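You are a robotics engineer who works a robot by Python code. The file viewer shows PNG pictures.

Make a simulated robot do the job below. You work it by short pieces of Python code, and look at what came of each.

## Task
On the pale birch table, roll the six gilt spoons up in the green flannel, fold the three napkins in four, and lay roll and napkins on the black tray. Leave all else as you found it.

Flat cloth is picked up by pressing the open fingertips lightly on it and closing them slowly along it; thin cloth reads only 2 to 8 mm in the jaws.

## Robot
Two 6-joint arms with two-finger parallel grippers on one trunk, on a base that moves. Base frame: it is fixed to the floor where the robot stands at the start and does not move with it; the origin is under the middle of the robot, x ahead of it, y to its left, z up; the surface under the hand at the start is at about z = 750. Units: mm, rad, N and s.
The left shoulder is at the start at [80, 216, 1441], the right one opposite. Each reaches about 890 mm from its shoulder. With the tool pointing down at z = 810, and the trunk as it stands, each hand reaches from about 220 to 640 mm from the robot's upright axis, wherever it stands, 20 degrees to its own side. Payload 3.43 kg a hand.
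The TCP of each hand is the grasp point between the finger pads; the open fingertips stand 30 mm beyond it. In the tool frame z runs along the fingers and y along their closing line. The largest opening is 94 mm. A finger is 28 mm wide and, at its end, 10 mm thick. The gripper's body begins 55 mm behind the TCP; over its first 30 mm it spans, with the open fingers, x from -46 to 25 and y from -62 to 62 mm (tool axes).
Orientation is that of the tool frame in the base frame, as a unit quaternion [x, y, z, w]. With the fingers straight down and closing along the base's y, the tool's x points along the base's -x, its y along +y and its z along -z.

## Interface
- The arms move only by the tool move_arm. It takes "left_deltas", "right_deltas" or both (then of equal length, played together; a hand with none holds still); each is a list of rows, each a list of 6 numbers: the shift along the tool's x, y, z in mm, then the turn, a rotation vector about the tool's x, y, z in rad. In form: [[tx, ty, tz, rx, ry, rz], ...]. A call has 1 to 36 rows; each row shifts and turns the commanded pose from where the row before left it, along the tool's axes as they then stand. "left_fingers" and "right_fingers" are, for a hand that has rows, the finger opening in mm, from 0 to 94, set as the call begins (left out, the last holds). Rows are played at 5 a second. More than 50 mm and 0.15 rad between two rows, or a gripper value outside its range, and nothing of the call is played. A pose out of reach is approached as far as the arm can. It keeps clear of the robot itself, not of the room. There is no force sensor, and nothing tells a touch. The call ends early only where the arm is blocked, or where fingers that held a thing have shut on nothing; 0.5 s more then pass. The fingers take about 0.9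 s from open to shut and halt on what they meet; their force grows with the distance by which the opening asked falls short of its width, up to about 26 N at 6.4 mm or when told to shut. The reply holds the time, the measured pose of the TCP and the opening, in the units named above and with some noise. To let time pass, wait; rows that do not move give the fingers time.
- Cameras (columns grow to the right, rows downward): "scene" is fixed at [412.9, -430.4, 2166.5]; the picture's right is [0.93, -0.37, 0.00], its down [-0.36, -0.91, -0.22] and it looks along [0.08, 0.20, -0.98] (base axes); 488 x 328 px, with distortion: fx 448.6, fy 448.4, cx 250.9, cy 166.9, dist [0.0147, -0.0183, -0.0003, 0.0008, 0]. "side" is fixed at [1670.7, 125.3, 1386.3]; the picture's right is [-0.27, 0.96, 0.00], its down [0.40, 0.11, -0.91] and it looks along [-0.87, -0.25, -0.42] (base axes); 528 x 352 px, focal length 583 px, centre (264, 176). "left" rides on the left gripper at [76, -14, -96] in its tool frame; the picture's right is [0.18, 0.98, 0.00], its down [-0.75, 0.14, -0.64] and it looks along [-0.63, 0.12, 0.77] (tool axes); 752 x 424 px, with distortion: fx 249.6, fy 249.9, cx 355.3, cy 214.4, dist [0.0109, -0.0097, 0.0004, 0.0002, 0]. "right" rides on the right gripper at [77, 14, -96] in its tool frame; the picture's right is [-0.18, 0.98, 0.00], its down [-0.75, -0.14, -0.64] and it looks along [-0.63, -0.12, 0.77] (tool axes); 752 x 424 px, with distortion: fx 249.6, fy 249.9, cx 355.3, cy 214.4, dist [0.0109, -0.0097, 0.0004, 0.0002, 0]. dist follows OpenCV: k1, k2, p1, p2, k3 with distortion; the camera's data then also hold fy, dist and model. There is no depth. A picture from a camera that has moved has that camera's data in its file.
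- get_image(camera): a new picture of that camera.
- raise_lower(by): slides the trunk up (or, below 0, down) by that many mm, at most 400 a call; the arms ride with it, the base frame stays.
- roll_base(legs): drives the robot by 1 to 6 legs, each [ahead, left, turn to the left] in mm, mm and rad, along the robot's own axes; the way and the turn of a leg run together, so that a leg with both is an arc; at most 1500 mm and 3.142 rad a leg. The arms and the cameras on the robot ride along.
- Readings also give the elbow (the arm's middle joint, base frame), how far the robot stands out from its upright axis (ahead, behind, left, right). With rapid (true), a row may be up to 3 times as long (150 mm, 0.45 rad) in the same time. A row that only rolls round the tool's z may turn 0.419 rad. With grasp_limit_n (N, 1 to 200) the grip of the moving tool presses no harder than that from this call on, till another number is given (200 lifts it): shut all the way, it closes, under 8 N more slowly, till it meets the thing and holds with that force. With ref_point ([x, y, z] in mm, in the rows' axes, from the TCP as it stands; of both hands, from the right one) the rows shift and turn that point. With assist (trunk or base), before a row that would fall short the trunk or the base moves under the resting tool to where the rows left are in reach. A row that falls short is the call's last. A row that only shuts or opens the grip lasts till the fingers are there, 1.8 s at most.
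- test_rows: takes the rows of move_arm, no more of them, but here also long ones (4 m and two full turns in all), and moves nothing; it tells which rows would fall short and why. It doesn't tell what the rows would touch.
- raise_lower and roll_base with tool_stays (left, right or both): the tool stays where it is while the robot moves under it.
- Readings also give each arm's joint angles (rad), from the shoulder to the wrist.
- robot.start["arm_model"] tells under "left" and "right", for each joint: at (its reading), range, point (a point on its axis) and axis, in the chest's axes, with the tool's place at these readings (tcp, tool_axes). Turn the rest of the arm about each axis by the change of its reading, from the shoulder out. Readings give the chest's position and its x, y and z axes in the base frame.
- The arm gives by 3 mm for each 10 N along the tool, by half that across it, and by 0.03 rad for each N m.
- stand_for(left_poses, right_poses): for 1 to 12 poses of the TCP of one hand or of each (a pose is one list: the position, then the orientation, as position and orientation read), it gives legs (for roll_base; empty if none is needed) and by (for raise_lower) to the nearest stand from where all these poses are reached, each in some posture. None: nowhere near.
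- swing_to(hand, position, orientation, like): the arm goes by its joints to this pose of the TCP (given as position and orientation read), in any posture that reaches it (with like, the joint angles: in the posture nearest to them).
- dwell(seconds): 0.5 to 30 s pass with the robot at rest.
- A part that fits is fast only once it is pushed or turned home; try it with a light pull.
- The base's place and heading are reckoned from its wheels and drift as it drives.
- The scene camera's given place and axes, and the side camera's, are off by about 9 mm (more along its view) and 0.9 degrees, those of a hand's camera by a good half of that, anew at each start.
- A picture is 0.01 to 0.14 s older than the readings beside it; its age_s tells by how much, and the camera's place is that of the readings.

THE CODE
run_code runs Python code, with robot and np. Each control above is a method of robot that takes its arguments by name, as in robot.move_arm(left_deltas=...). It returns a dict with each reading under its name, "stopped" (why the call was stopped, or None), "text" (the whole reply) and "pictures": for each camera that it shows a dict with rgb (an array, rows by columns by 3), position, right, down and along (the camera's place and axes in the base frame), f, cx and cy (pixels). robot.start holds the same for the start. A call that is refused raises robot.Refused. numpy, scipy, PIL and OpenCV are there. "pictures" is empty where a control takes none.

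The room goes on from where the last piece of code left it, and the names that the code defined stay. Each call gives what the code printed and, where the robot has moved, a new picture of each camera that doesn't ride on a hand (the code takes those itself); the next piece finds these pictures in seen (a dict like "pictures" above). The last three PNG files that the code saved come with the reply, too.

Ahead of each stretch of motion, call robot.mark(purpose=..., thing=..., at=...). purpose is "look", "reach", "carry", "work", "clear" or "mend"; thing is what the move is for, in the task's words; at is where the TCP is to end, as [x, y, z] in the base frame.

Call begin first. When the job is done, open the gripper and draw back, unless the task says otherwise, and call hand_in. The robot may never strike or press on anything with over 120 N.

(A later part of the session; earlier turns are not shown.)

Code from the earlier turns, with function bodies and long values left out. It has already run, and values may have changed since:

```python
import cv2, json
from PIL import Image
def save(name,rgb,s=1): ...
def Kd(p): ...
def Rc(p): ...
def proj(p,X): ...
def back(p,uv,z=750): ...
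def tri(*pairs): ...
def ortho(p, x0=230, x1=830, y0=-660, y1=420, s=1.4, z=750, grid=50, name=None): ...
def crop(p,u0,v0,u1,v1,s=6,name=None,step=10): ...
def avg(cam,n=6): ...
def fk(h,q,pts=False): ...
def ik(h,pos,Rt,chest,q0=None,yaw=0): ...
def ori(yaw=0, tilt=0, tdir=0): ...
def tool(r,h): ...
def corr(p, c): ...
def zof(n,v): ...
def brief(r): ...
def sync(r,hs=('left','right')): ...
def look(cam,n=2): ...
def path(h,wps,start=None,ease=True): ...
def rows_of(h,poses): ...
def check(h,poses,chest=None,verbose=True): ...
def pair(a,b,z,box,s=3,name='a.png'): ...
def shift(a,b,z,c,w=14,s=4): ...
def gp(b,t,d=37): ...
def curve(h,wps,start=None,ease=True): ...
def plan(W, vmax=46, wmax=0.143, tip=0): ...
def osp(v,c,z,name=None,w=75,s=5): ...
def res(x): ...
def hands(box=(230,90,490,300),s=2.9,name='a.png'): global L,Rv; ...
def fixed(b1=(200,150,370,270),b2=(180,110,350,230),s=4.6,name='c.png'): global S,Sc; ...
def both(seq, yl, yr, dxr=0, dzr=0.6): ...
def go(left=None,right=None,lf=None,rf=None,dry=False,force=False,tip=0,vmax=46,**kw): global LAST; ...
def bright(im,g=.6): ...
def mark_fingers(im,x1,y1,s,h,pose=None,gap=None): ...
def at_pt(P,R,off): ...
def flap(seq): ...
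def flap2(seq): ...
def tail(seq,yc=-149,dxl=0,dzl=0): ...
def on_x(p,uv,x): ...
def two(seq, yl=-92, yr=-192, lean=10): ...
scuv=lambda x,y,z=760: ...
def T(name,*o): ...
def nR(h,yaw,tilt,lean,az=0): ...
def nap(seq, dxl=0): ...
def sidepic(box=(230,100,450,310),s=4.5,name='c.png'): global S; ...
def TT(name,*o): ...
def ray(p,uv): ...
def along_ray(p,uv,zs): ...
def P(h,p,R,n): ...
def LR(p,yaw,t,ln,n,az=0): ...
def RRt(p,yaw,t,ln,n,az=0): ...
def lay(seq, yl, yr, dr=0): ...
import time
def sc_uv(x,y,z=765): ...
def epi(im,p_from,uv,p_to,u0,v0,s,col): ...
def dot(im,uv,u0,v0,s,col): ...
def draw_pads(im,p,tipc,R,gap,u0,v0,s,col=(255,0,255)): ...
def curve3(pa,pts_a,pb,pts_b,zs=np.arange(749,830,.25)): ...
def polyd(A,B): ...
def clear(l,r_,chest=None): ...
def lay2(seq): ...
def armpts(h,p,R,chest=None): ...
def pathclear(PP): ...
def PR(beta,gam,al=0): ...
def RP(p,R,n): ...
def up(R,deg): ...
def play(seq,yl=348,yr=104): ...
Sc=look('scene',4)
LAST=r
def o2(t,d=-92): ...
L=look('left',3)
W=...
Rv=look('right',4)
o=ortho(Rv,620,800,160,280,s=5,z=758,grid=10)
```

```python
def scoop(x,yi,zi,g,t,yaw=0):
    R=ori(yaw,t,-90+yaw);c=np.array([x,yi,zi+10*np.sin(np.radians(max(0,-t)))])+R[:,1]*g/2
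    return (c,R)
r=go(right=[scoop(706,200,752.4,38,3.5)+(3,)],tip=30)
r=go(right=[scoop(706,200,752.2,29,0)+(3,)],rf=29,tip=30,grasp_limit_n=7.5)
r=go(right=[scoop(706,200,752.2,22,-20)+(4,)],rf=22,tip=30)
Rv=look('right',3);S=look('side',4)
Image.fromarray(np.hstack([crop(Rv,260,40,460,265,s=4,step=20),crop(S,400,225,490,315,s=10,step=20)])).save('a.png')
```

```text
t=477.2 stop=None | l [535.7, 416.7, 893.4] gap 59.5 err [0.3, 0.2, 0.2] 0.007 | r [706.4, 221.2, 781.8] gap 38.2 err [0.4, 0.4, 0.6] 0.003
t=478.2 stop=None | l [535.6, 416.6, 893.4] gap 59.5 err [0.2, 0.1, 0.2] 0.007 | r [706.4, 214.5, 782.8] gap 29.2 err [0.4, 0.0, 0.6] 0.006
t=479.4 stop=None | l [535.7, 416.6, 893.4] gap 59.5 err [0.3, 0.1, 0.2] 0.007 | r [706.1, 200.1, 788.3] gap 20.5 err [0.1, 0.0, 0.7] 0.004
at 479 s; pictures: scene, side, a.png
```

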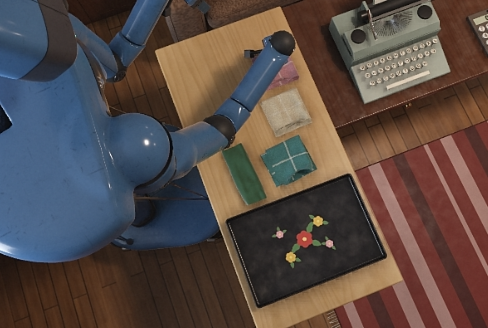

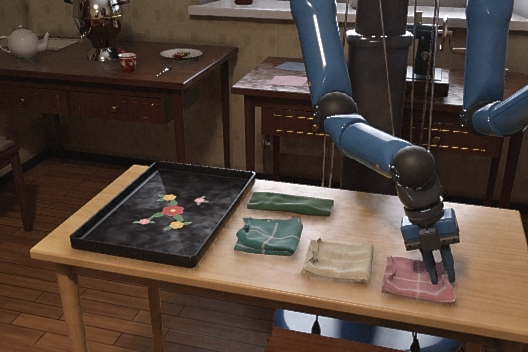

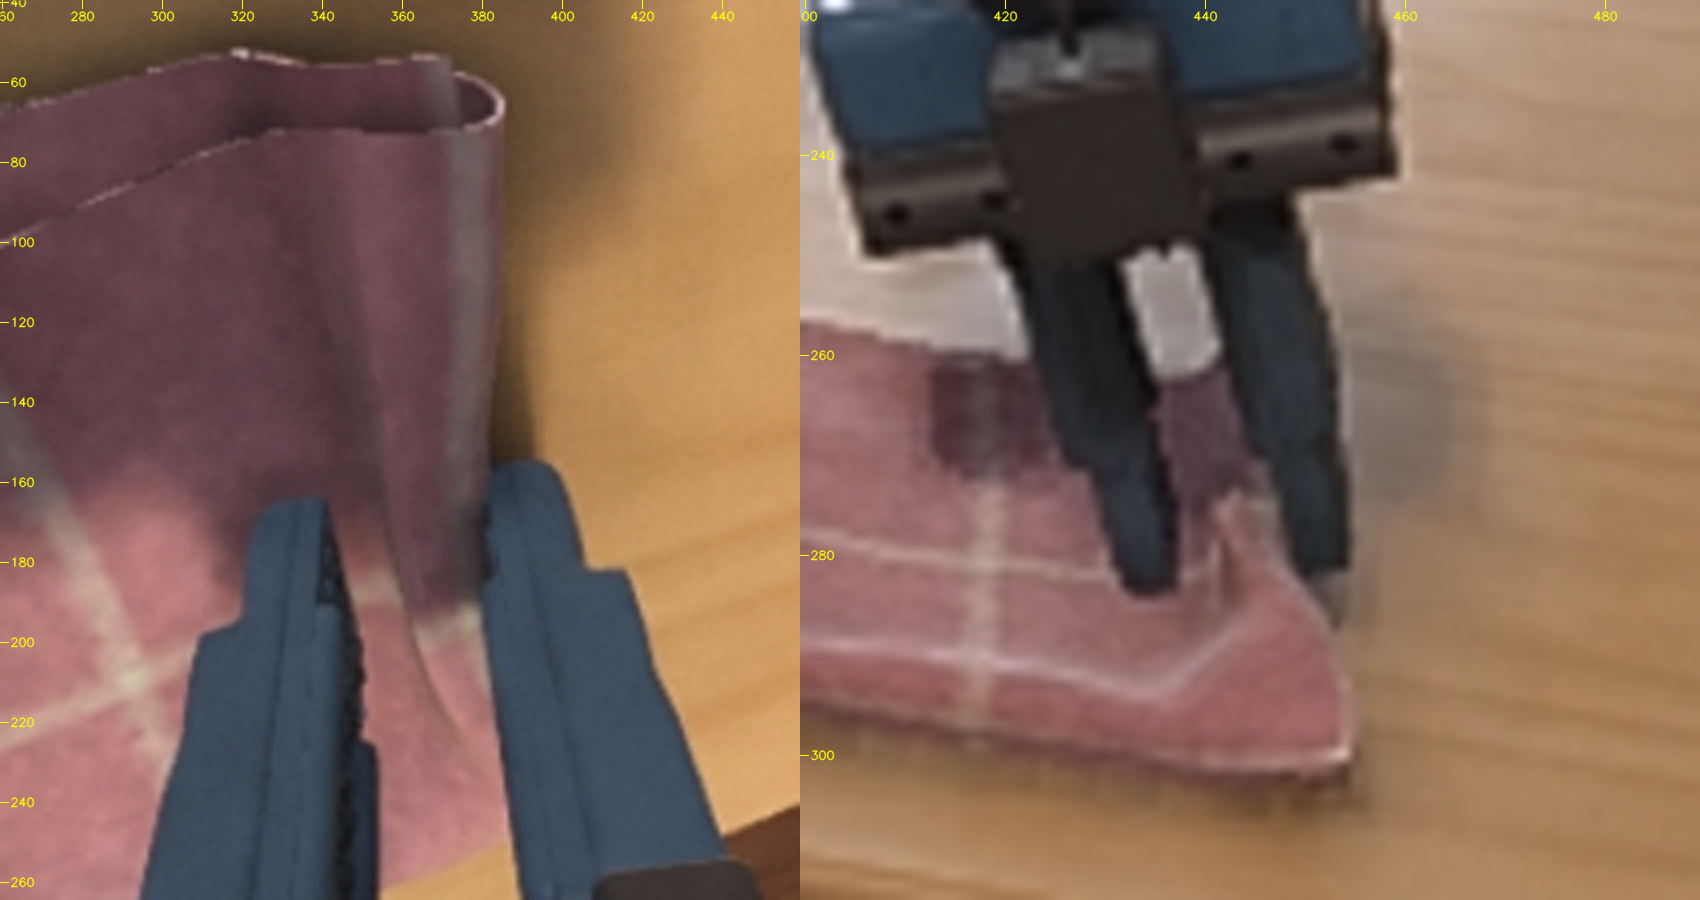

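```python
r=go(right=[scoop(706,201,752.4,4,-8)+(6,)],rf=0,tip=30,grasp_limit_n=8)
Rv=look('right',3);a=crop(Rv,260,40,460,265,s=4,step=20)
robot.mark(purpose='carry',thing='pink napkin',at=[680,150,870])
r=go(right=[([704,195,785],ori(0,0,0),2),([695,165,835],ori(4,8,-40),3)],tip=30)
Rv=look('right',3);S=look('side',4)
Image.fromarray(np.hstack([a,crop(Rv,260,40,460,265,s=4,step=20)])).save('a.png');sidepic(box=(360,190,490,315),s=7)
```

```text
right rows 6 max step 1 turn 0.050 ik err 0.0 margin 0.43 dq 0.04 elbow z 979 [-0.41  0.54  1.12  0.11 -1.58  0.66]
t=480.9 stop=None | l [535.7, 416.7, 893.3] gap 59.5 err [0.3, 0.2, 0.1] 0.007 | r [706.2, 199.6, 785.5] gap 3.2 err [0.2, 0.8, 1.7] 0.009
t=482.3 stop=None | l [535.7, 416.7, 893.4] gap 59.5 err [0.3, 0.2, 0.2] 0.007 | r [691.3, 168.0, 865.2] gap 2.8 err [-0.5, 0.3, 0.5] 0.005
at 482 s; pictures: scene, side, a.png, c.png
```

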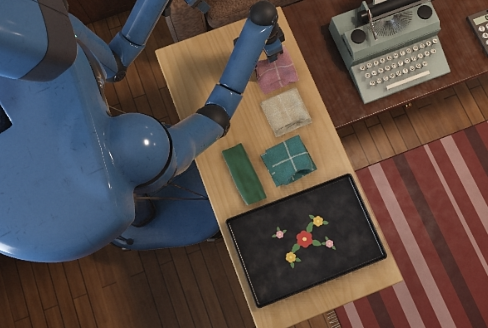

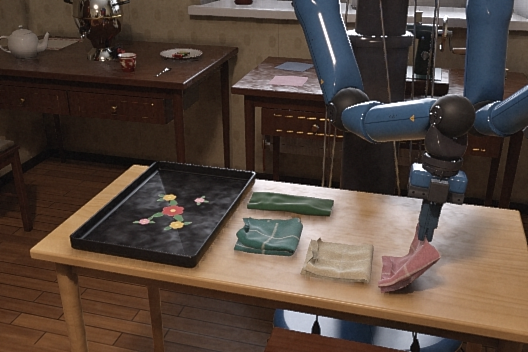

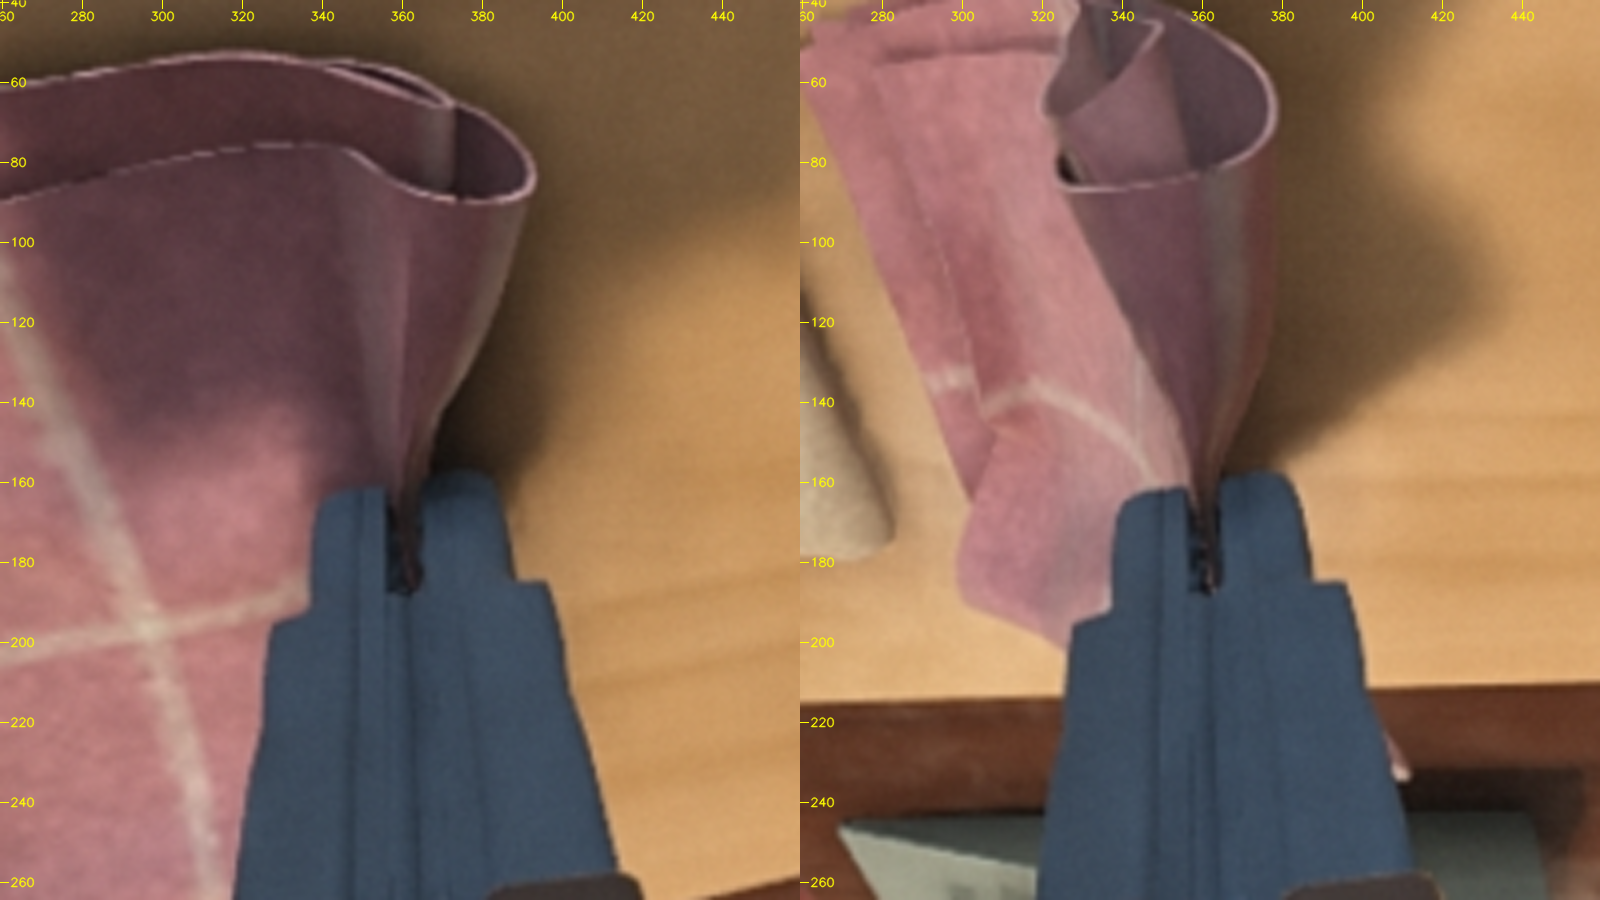

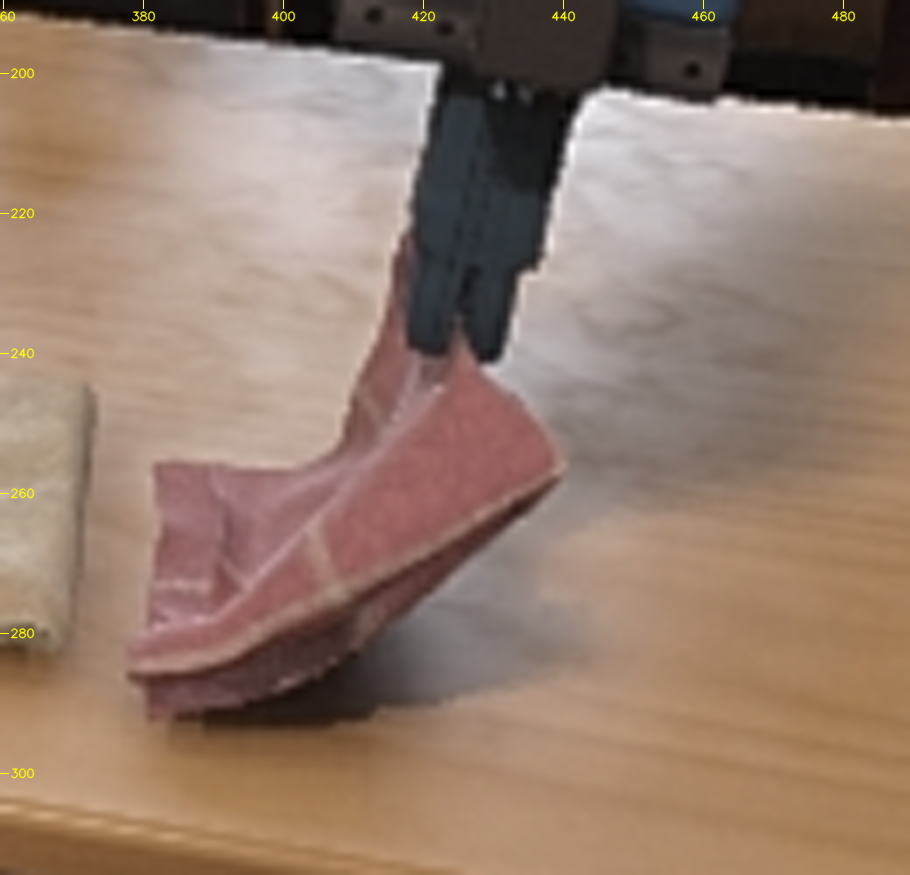

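```python
robot.mark(purpose='carry',thing='pink napkin',at=[728,-458,925])
W=dict(right=[([690,130,895],nR('right',18,20,4),4),([700,-70,915],nR('right',50,28,0),6),([725,-310,912],nR('right',82,28,0),7),([738,-458,898],nR('right',90,26,0),6)],tip=30)
go(**W,dry=True);go(right=W['right']+[([700,-458,810],nR('right',90,38,0),4),([668,-458,769],nR('right',90,45,0),4)],tip=30,dry=True)
r=go(**W)
time.sleep(.8)
Rv=look('right',4);S=look('side',4);Sc=look('scene',4)
Image.fromarray(cv2.resize(bright(Rv['rgb'],.7),None,fx=2,fy=2,interpolation=cv2.INTER_CUBIC)).save('a.png');sidepic(box=(50,120,250,290),s=5)
```

```text
right rows 23 max step 39 turn 0.122 ik err 0.1 margin 0.08 dq 0.18 elbow z 928 [ 0.95  0.41  1.73  0.29 -1.77 -2.16]
23 rows: every row is in reach
right rows 31 max step 39 turn 0.122 ik err 0.1 margin 0.08 dq 0.18 elbow z 926 [ 1.18  0.05  1.66  0.64 -1.25 -2.57]
31 rows: every row is in reach
right rows 23 max step 39 turn 0.122 ik err 0.1 margin 0.08 dq 0.18 elbow z 928 [ 0.95  0.41  1.73  0.29 -1.77 -2.16]
t=487.4 stop=None | l [535.8, 416.5, 893.4] gap 59.5 err [0.4, 0.0, 0.2] 0.008 | r [724.3, -458.5, 924.4] gap 2.8 err [-0.5, -0.5, -0.6] 0.005
at 488 s; pictures: scene, side, a.png, c.png
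```

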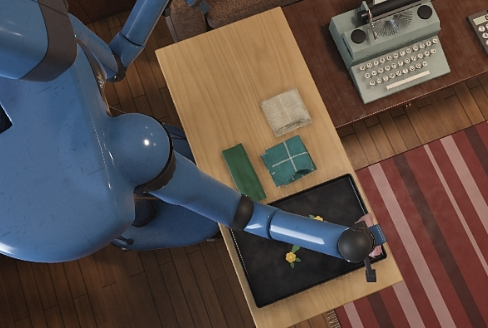

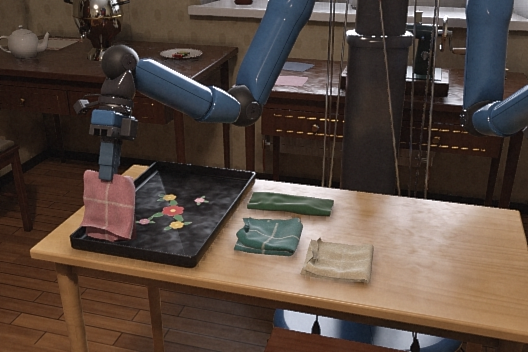

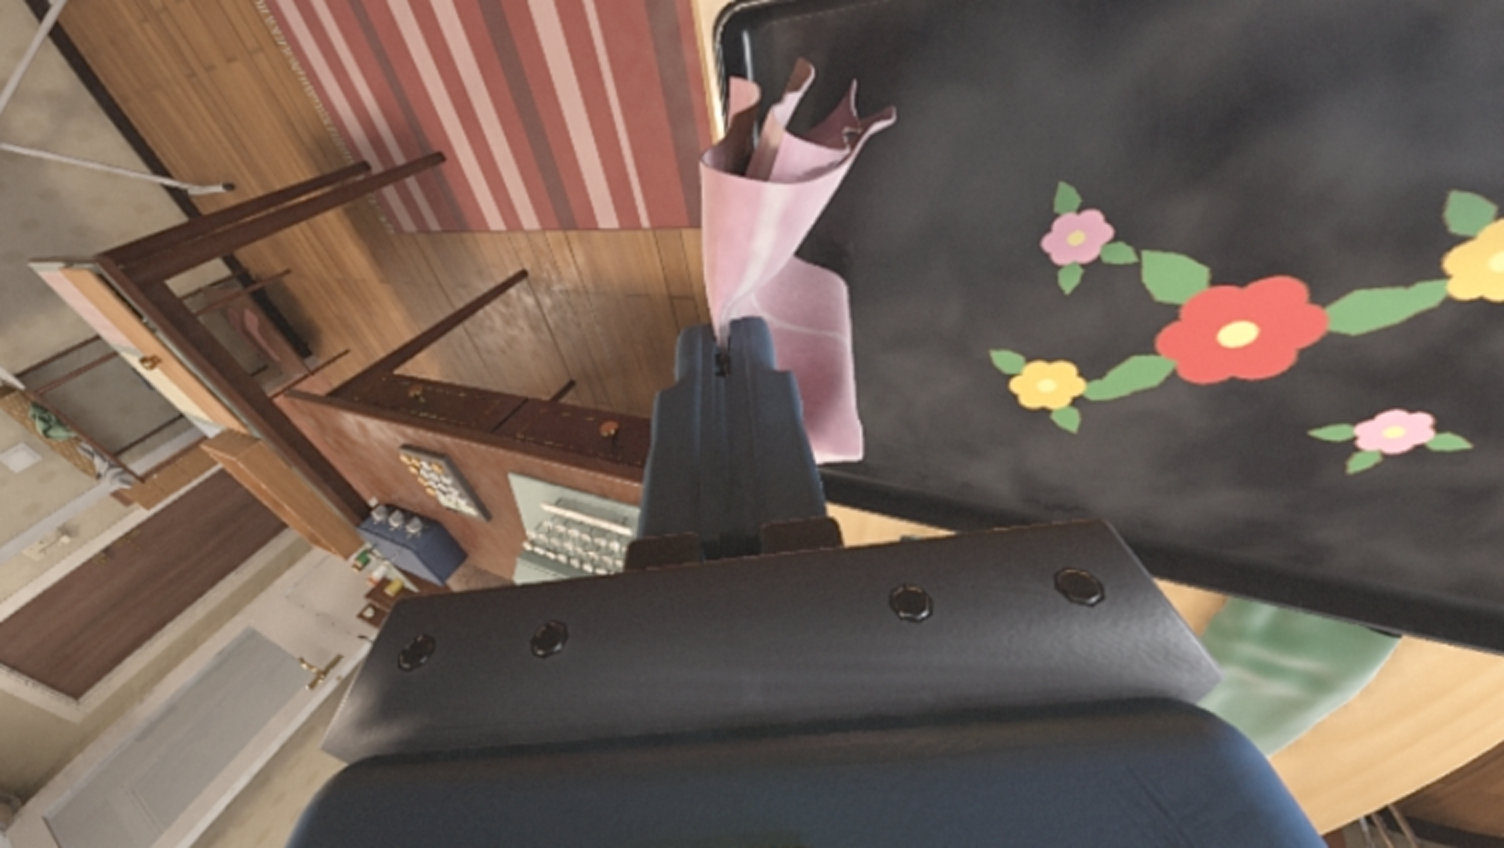

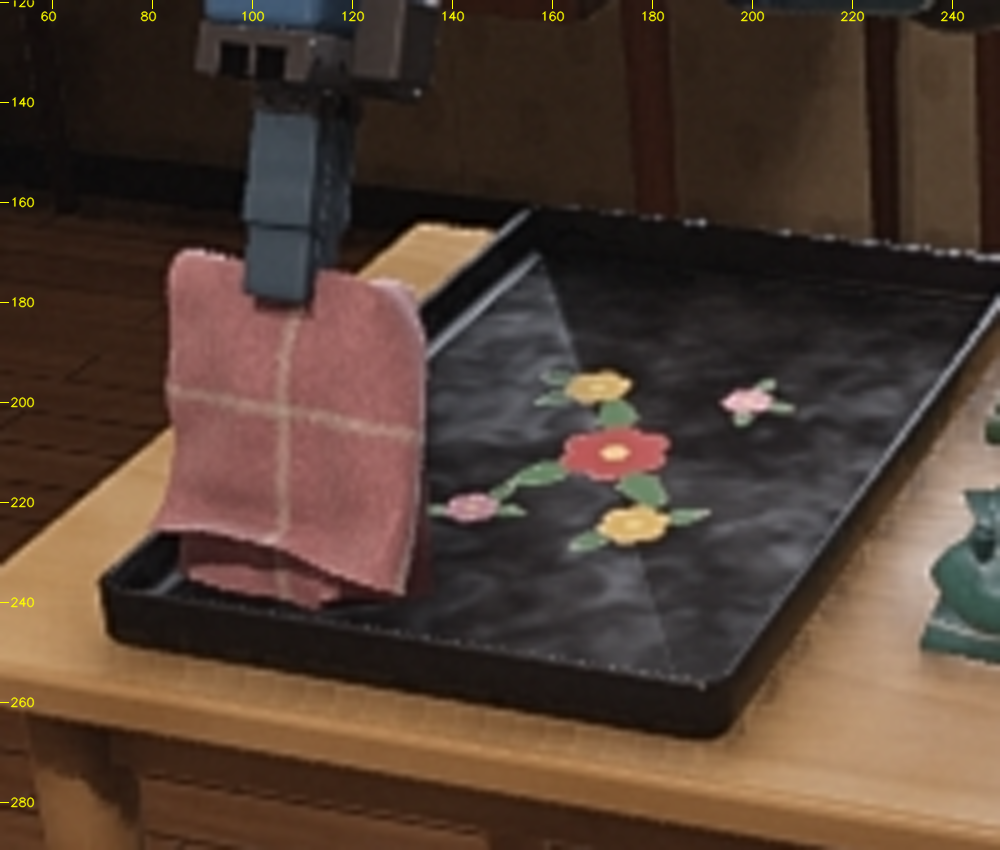

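```python
G=np.array([738,-458,898.])
TT('top corner',(Rv,(366,38)),(S,(80,225)))
TT('2nd corner',(Rv,(402,29.5)),(S,(85.5,235)))
for uv in [(427,40),(447,54),(425,140),(430,229)]: print(uv,back(Rv,uv,795).round(),back(Rv,uv,805).round())
print('floor edges',back(Rv,(372,15),755.8),back(Rv,(420,243),755.8),back(Rv,(600,277),755.8),'rim',back(Rv,(357,20),777),back(Rv,(380,2),777),back(Rv,(600,297),777))
o=ortho(Rv,560,820,-560,-240,s=3,z=755.8,grid=20);Image.fromarray(bright(o,.55)).save('a.png')
o=ortho(Sc,360,820,-560,-240,s=2,z=755.8,grid=20);Image.fromarray(bright(o,.55)).save('b.png')
```

```text
top corner [ 768.7 -514.1  800.9] res [0.0, 0.0] d 116.0
2nd corner [ 752.5 -513.8  768.1] res [2.0, 0.9] d 142.0
(427, 40) [ 725. -506.  795.] [ 723. -508.  805.]
(447, 54) [ 711. -496.  795.] [ 709. -498.  805.]
(425, 140) [ 727. -432.  795.] [ 724. -437.  805.]
(430, 229) [ 722. -322.  795.] [ 719. -332.  805.]
floor edges [ 781.07443673 -524.88934999  755.8       ] [ 744.83955152 -249.40627545  755.8       ] [ 542.50802854 -254.32497796  755.8       ] rim [ 785.46967806 -524.58996041  777.        ] [ 764.45287301 -532.37445289  777.        ] [ 542.84554057 -246.00153307  777.        ]
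at 488 s; pictures: a.png, b.png
```

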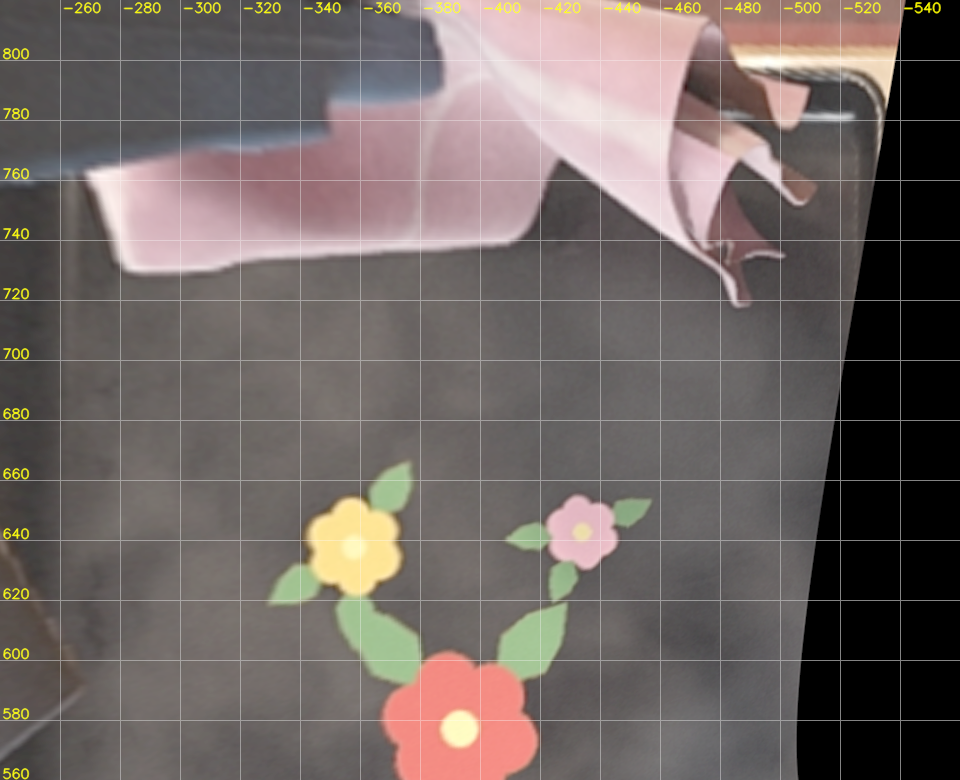

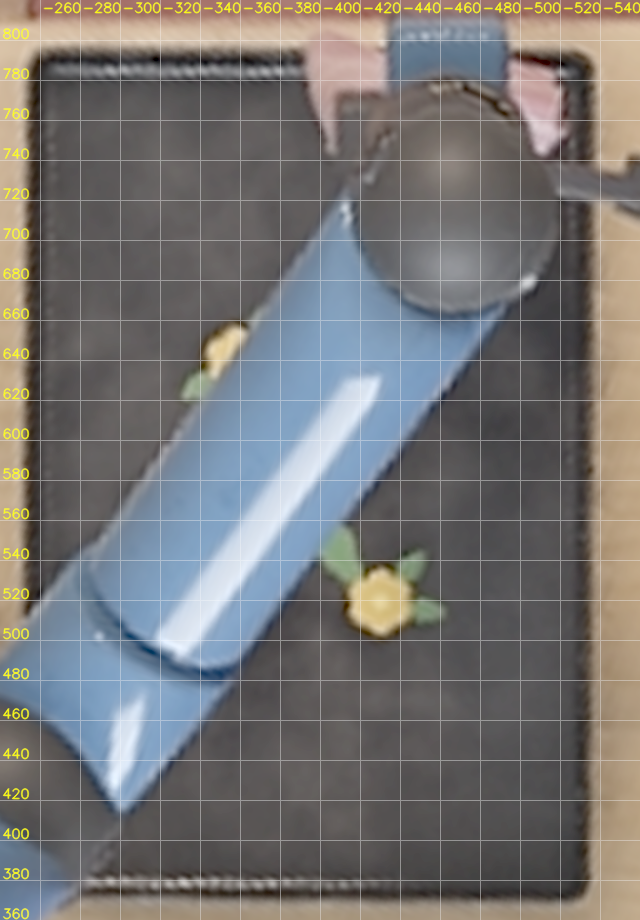

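```python
W=dict(right=[([764,-460,872],nR('right',90,52,0),5)],tip=30)
go(right=W['right']+[([730,-460,835],nR('right',90,52,0),4),([675,-460,769],nR('right',90,47,0),4)],tip=30,dry=True)
r=go(**W)
time.sleep(.6)
Rv=look('right',4);S=look('side',4)
Image.fromarray(crop(bright(Rv['rgb'],.65),320,0,520,260,s=3.6,step=20)).save('a.png');sidepic(box=(50,150,190,280),s=7)
```

```text
right rows 13 max step 28 turn 0.134 ik err 0.2 margin 0.28 dq 0.15 elbow z 927 [ 1.18  0.06  1.64  0.68 -1.22 -2.59]
13 rows: every row is in reach
t=489.9 stop=None | l [535.7, 416.5, 893.4] gap 59.5 err [0.3, 0.0, 0.2] 0.008 | r [738.9, -460.0, 889.8] gap 2.8 err [-1.5, 0.0, -0.7] 0.005
at 490 s; pictures: scene, side, a.png, c.png
```

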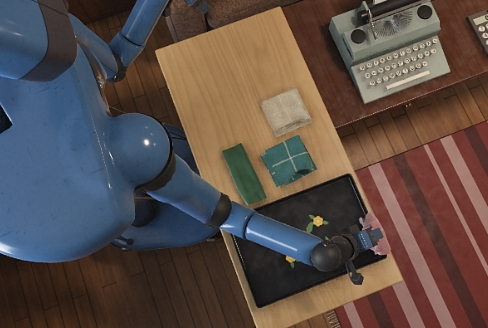

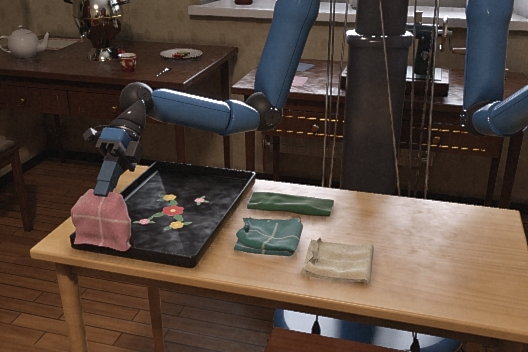

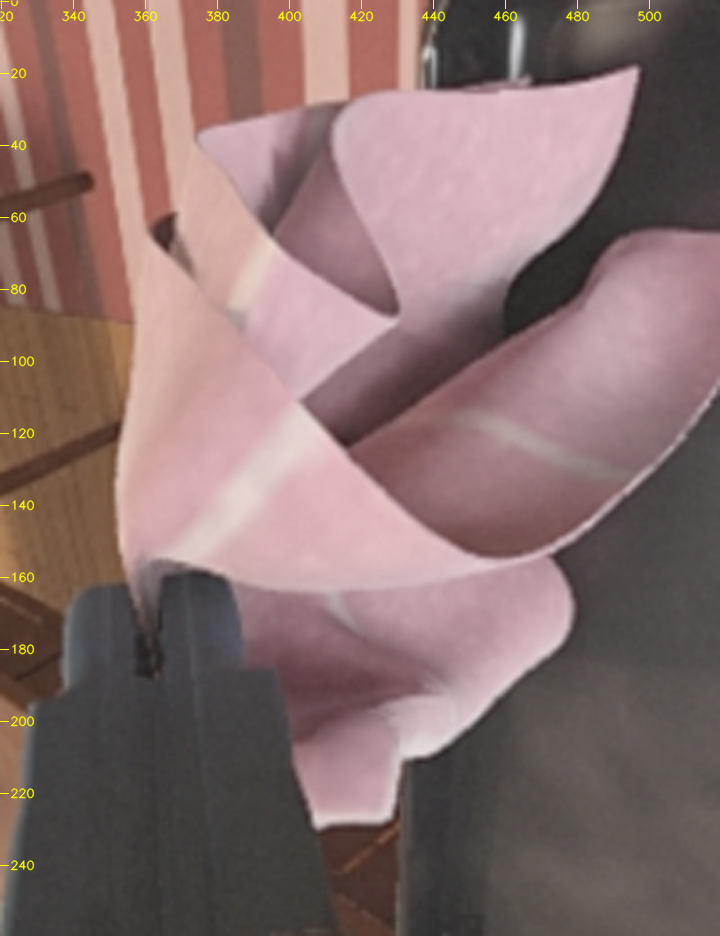

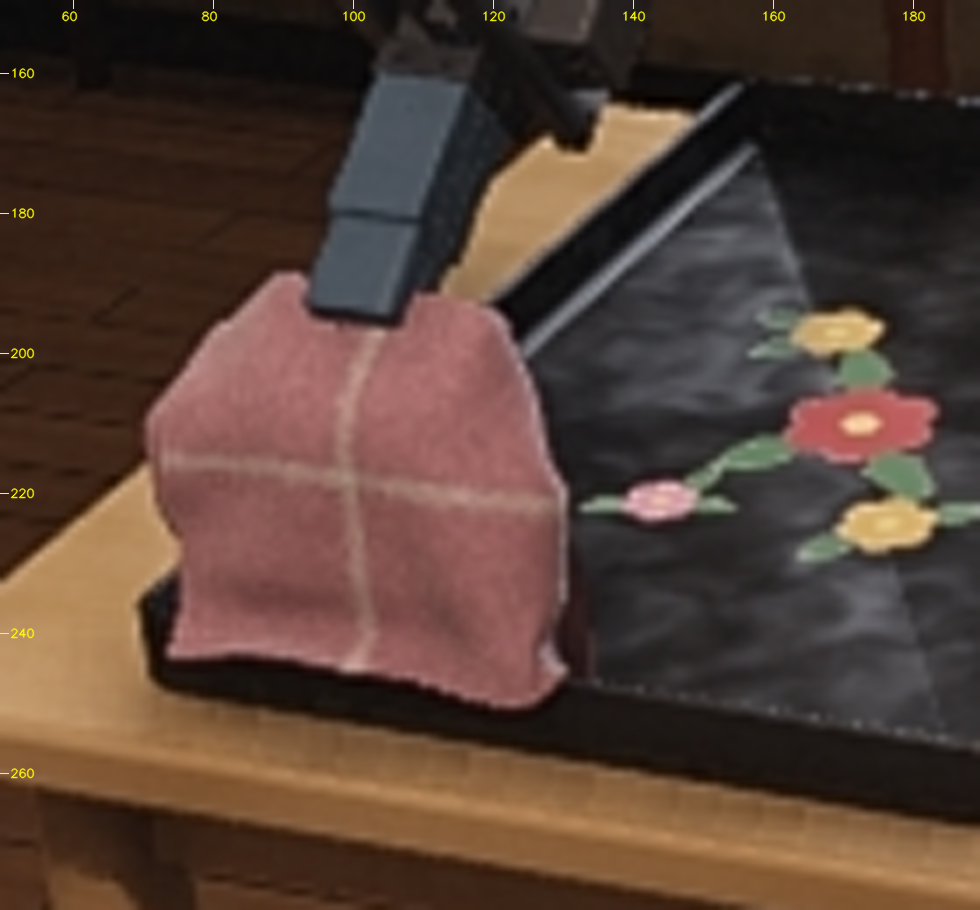

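```python
Image.fromarray(crop(bright(Rv['rgb'],.65),330,0,620,260,s=3.6,step=20)).save('a.png')
Sc=look('scene',5);Image.fromarray(crop(bright(Sc['rgb'],.7),320,190,410,290,s=9,step=10)).save('b.png')
for uv in [(497,18),(530,65),(495,64),(478,168),(407,229)]: print(uv,back(Rv,uv,765).round(),back(Rv,uv,780).round(),back(Rv,uv,800).round())
```

```text
(497, 18) [ 753. -516.  765.] [ 745. -518.  780.] [ 734. -520.  800.]
(530, 65) [ 729. -492.  765.] [ 723. -496.  780.] [ 715. -501.  800.]
(495, 64) [ 750. -492.  765.] [ 742. -496.  780.] [ 732. -501.  800.]
(478, 168) [ 751. -416.  765.] [ 743. -426.  780.] [ 733. -440.  800.]
(407, 229) [ 839. -291.  765.] [ 824. -312.  780.] [ 803. -339.  800.]
at 490 s; pictures: a.png, b.png
```

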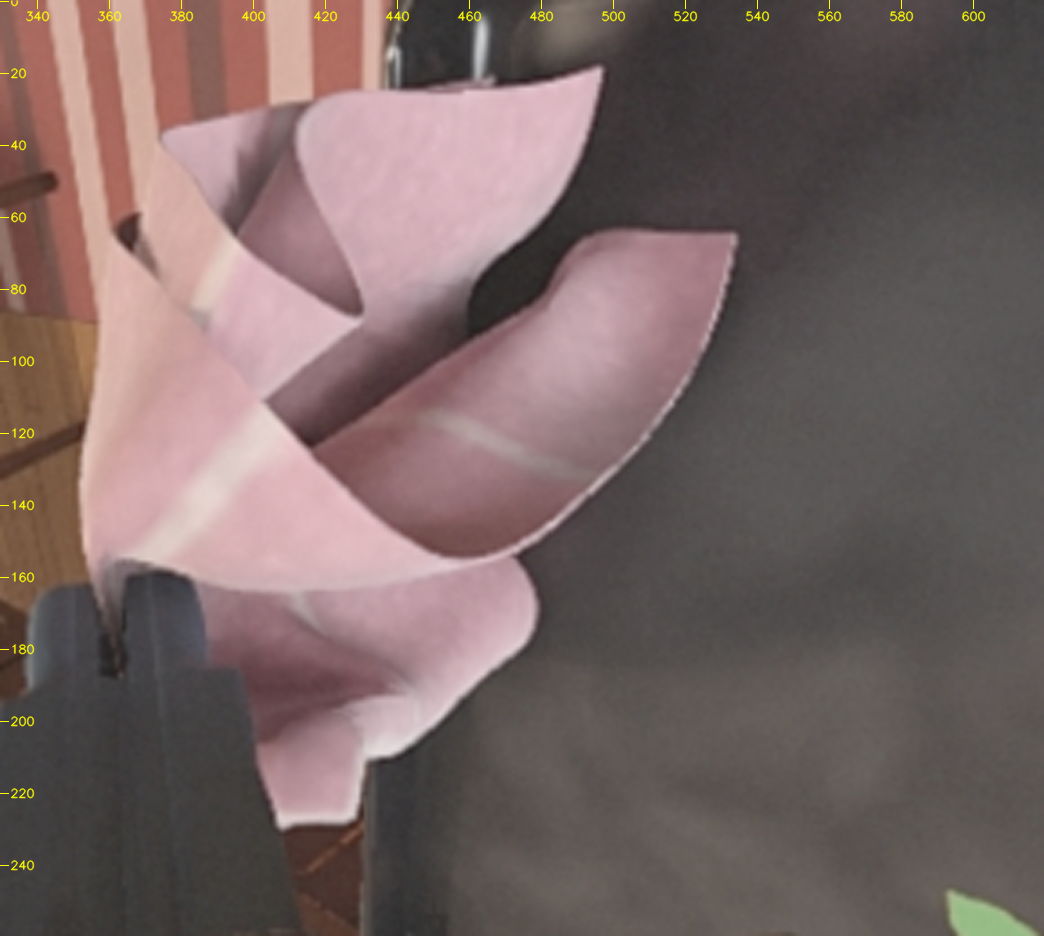

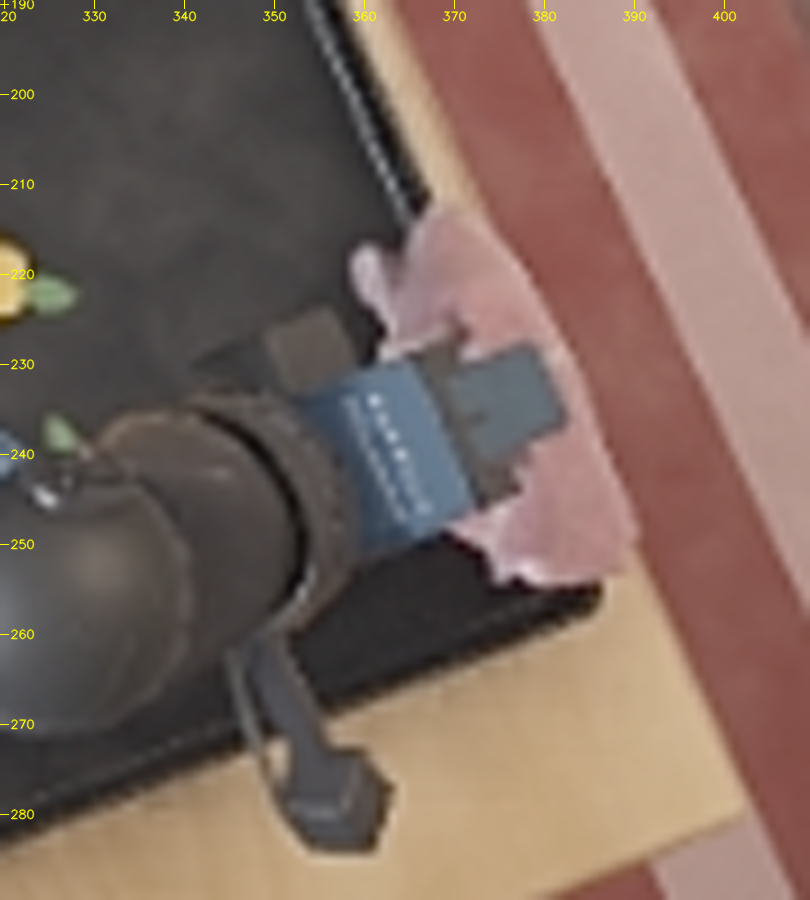

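```python
S=look('side',4);Sc=look('scene',4);Rv=look('right');L=look('left')
Image.fromarray(np.hstack([crop(S,40,130,260,320,4,step=20),crop(Sc,290,70,450,260,4,step=20)])).save('a.png')
Image.fromarray(cv2.resize(Rv['rgb'],None,fx=1.8,fy=1.8,interpolation=cv2.INTER_CUBIC)).save('b.png')
ortho(Sc,330,860,-640,420,1.3,752,50,'c.png')
```

```text
at 490 s; pictures: a.png, b.png, c.png
```

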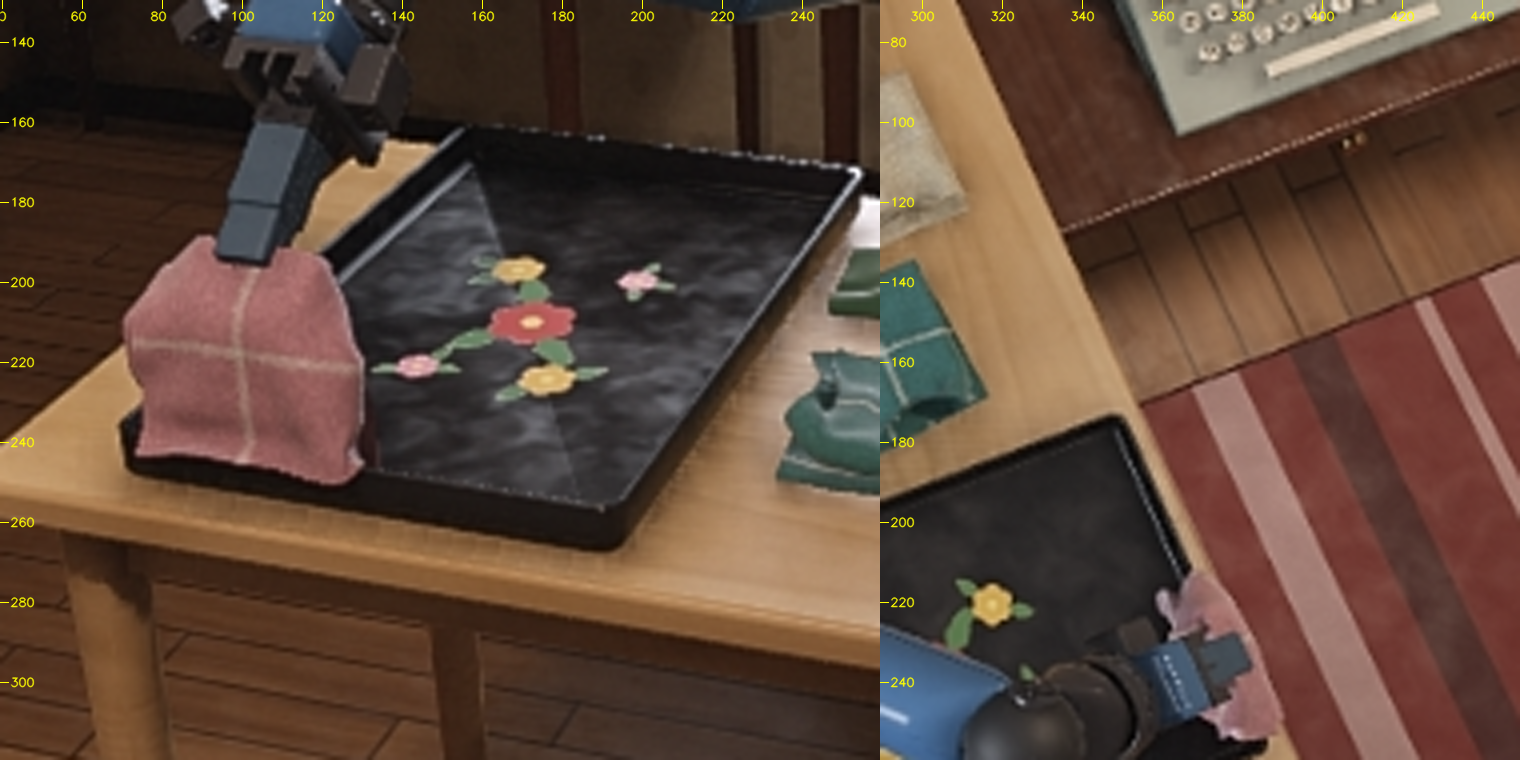

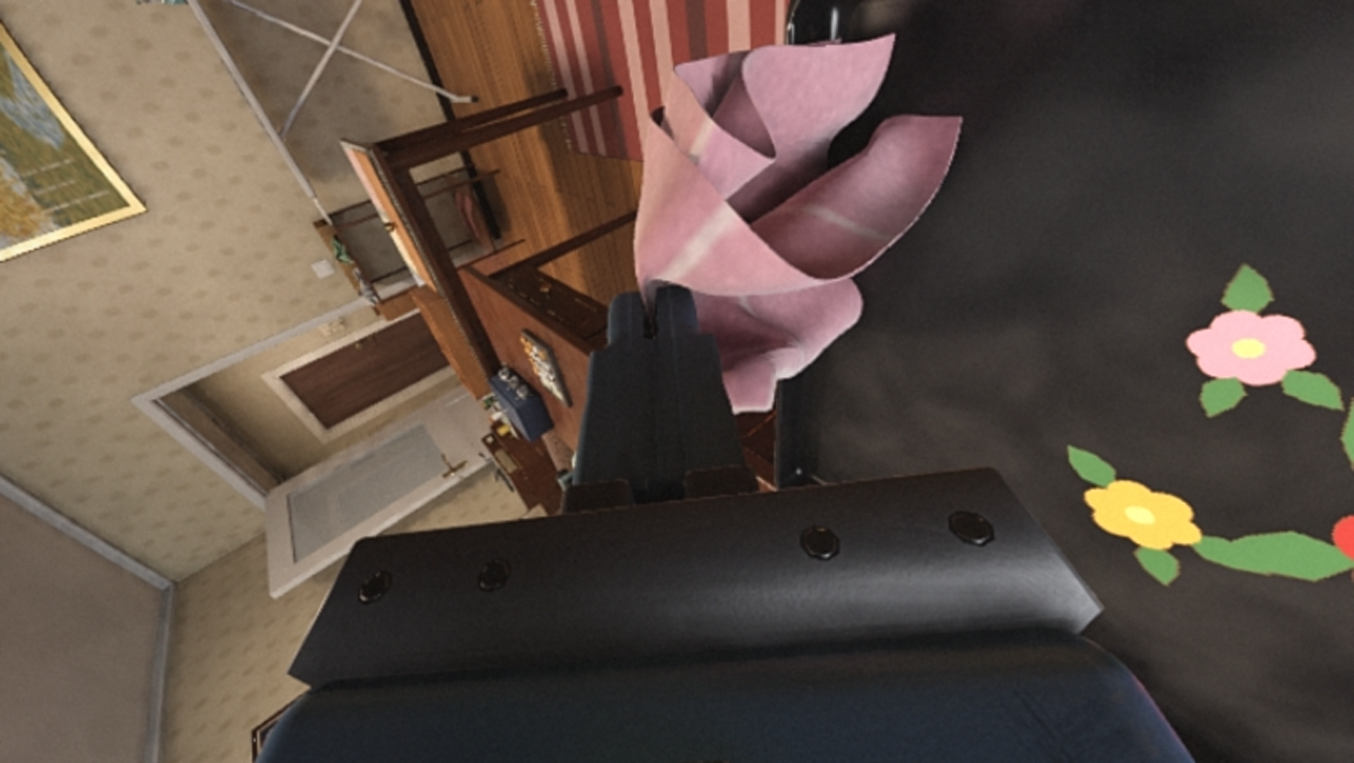

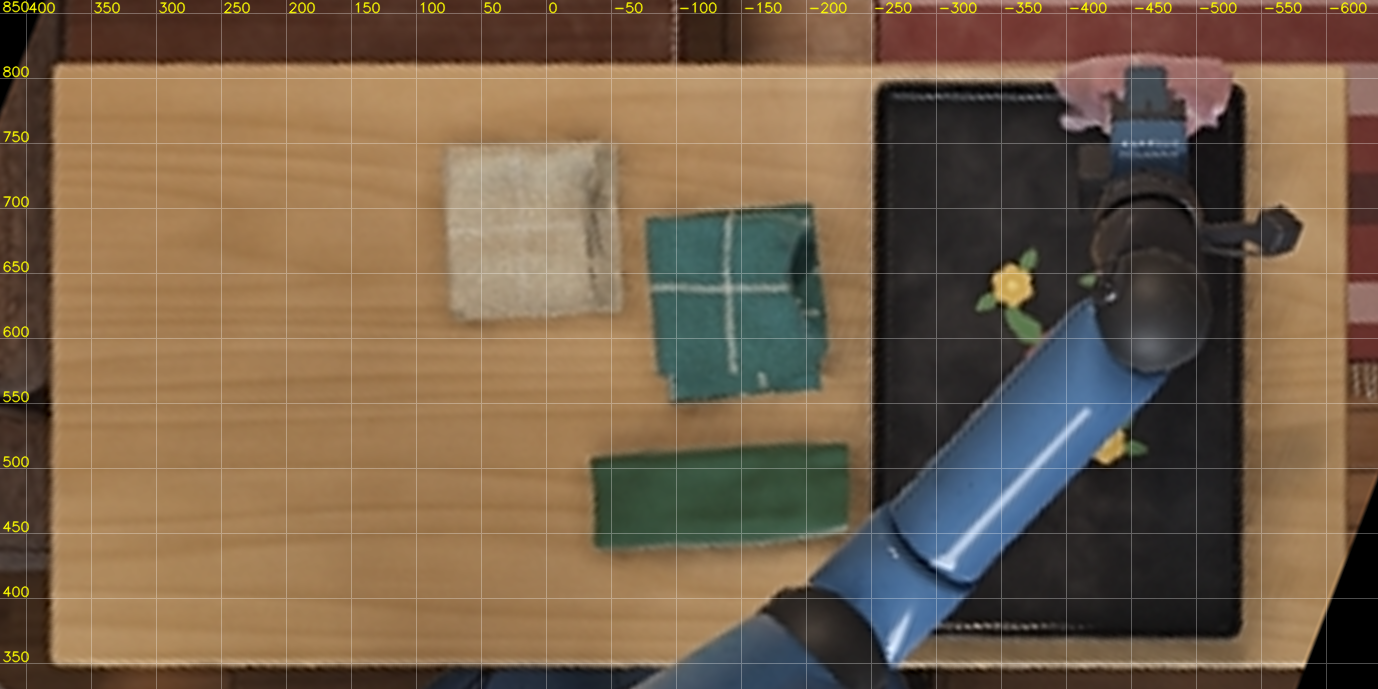

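```python
for t,x,z in [(20,828,897),(24,828,897),(15,828,897),(20,828,866)]:
    print(t,x,z)
    PP=go(right=[([775,-458,897],nR('right',90,38,0),3),([x,-458,z],nR('right',90,t,0),5)],tip=30,dry=True)
print(LAST['text'])
```

```text
20 828 897
right rows 8 max step 16 turn 0.102 ik err 0.2 margin 0.32 dq 0.12 elbow z 944 [ 0.82  0.66  1.33  0.19 -1.69 -2.09]
8 rows: every row is in reach
24 828 897
right rows 8 max step 16 turn 0.104 ik err 0.1 margin 0.36 dq 0.12 elbow z 944 [ 0.84  0.62  1.38  0.23 -1.64 -2.1 ]
8 rows: every row is in reach
15 828 897
right rows 8 max step 17 turn 0.106 ik err 0.0 margin 0.27 dq 0.12 elbow z 944 [ 0.8   0.72  1.24  0.14 -1.74 -2.09]
8 rows: every row is in reach
20 828 866
right rows 8 max step 18 turn 0.102 ik err 0.0 margin 0.39 dq 0.12 elbow z 944 [ 0.82  0.64  1.27  0.19 -1.61 -2.11]
8 rows: every row is in reach
time_s: 489.9
left_position: [535.7, 416.5, 893.4]
left_orientation: [-0.169, 0.97, 0.033, 0.169]
left_finger_gap: 59.5
left_joint angles: [0.164, 0.031, 0.0, 2.183, 0.017, -1.869, -0.059]
left_elbow: [218.0, 281.0, 925.0]
right_position: [738.9, -460.0, 889.8]
right_orientation: [-0.635, 0.637, -0.309, 0.308]
right_finger_gap: 2.8
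right_joint angles: [1.042, 0.218, 0.0, 1.71, 0.625, -1.262, -2.344]
right_elbow: [360.0, -238.0, 941.0]
right joints allow a turn about the tool's z of: [5.236, -0.524]
trunk travel left (down, up): [-617.0, 223.0]
robot x, y, heading: [148.8, 29.5, 0.248]
stands out: [500.0, 390.0, 360.0, 700.0]
chest position: [149.1, 32.9, 1286.3]
chest axes: [[0.9692, 0.2462, -0.0001], [-0.2462, 0.9692, 0.0001], [0.0002, 0.0, 1.0]]
at 490 s; pictures: scene, side
```

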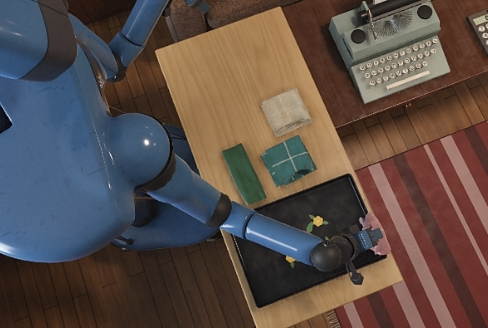

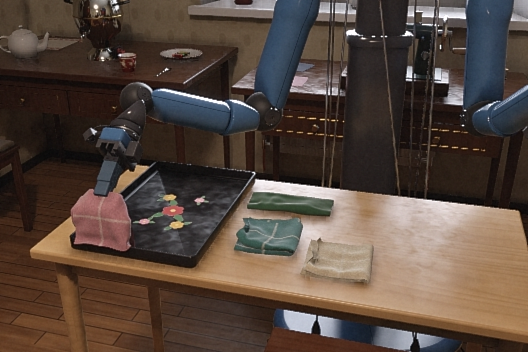

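```python
robot.mark(purpose='carry',thing='pink napkin',at=[655,-458,790])
r=go(right=[([780,-458,897],nR('right',90,38,0),3),([828,-458,895],nR('right',90,18,0),5)],tip=30)
S=look('side',4);Sc=look('scene',4);Rv=look('right')
Image.fromarray(np.hstack([crop(S,20,130,240,320,4,step=20),crop(Sc,300,110,460,300,4,step=20)])).save('a.png')
Image.fromarray(cv2.resize(Rv['rgb'],None,fx=1.8,fy=1.8,interpolation=cv2.INTER_CUBIC)).save('b.png')
```

```text
right rows 8 max step 16 turn 0.101 ik err 0.2 margin 0.30 dq 0.12 elbow z 944 [ 0.81  0.68  1.29  0.17 -1.7  -2.09]
t=492.2 stop=None | l [535.7, 416.5, 893.3] gap 59.5 err [0.3, 0.0, 0.1] 0.008 | r [817.6, -457.6, 923.4] gap 2.8 err [-1.1, 0.4, -0.1] 0.004
at 493 s; pictures: scene, side, a.png, b.png
```

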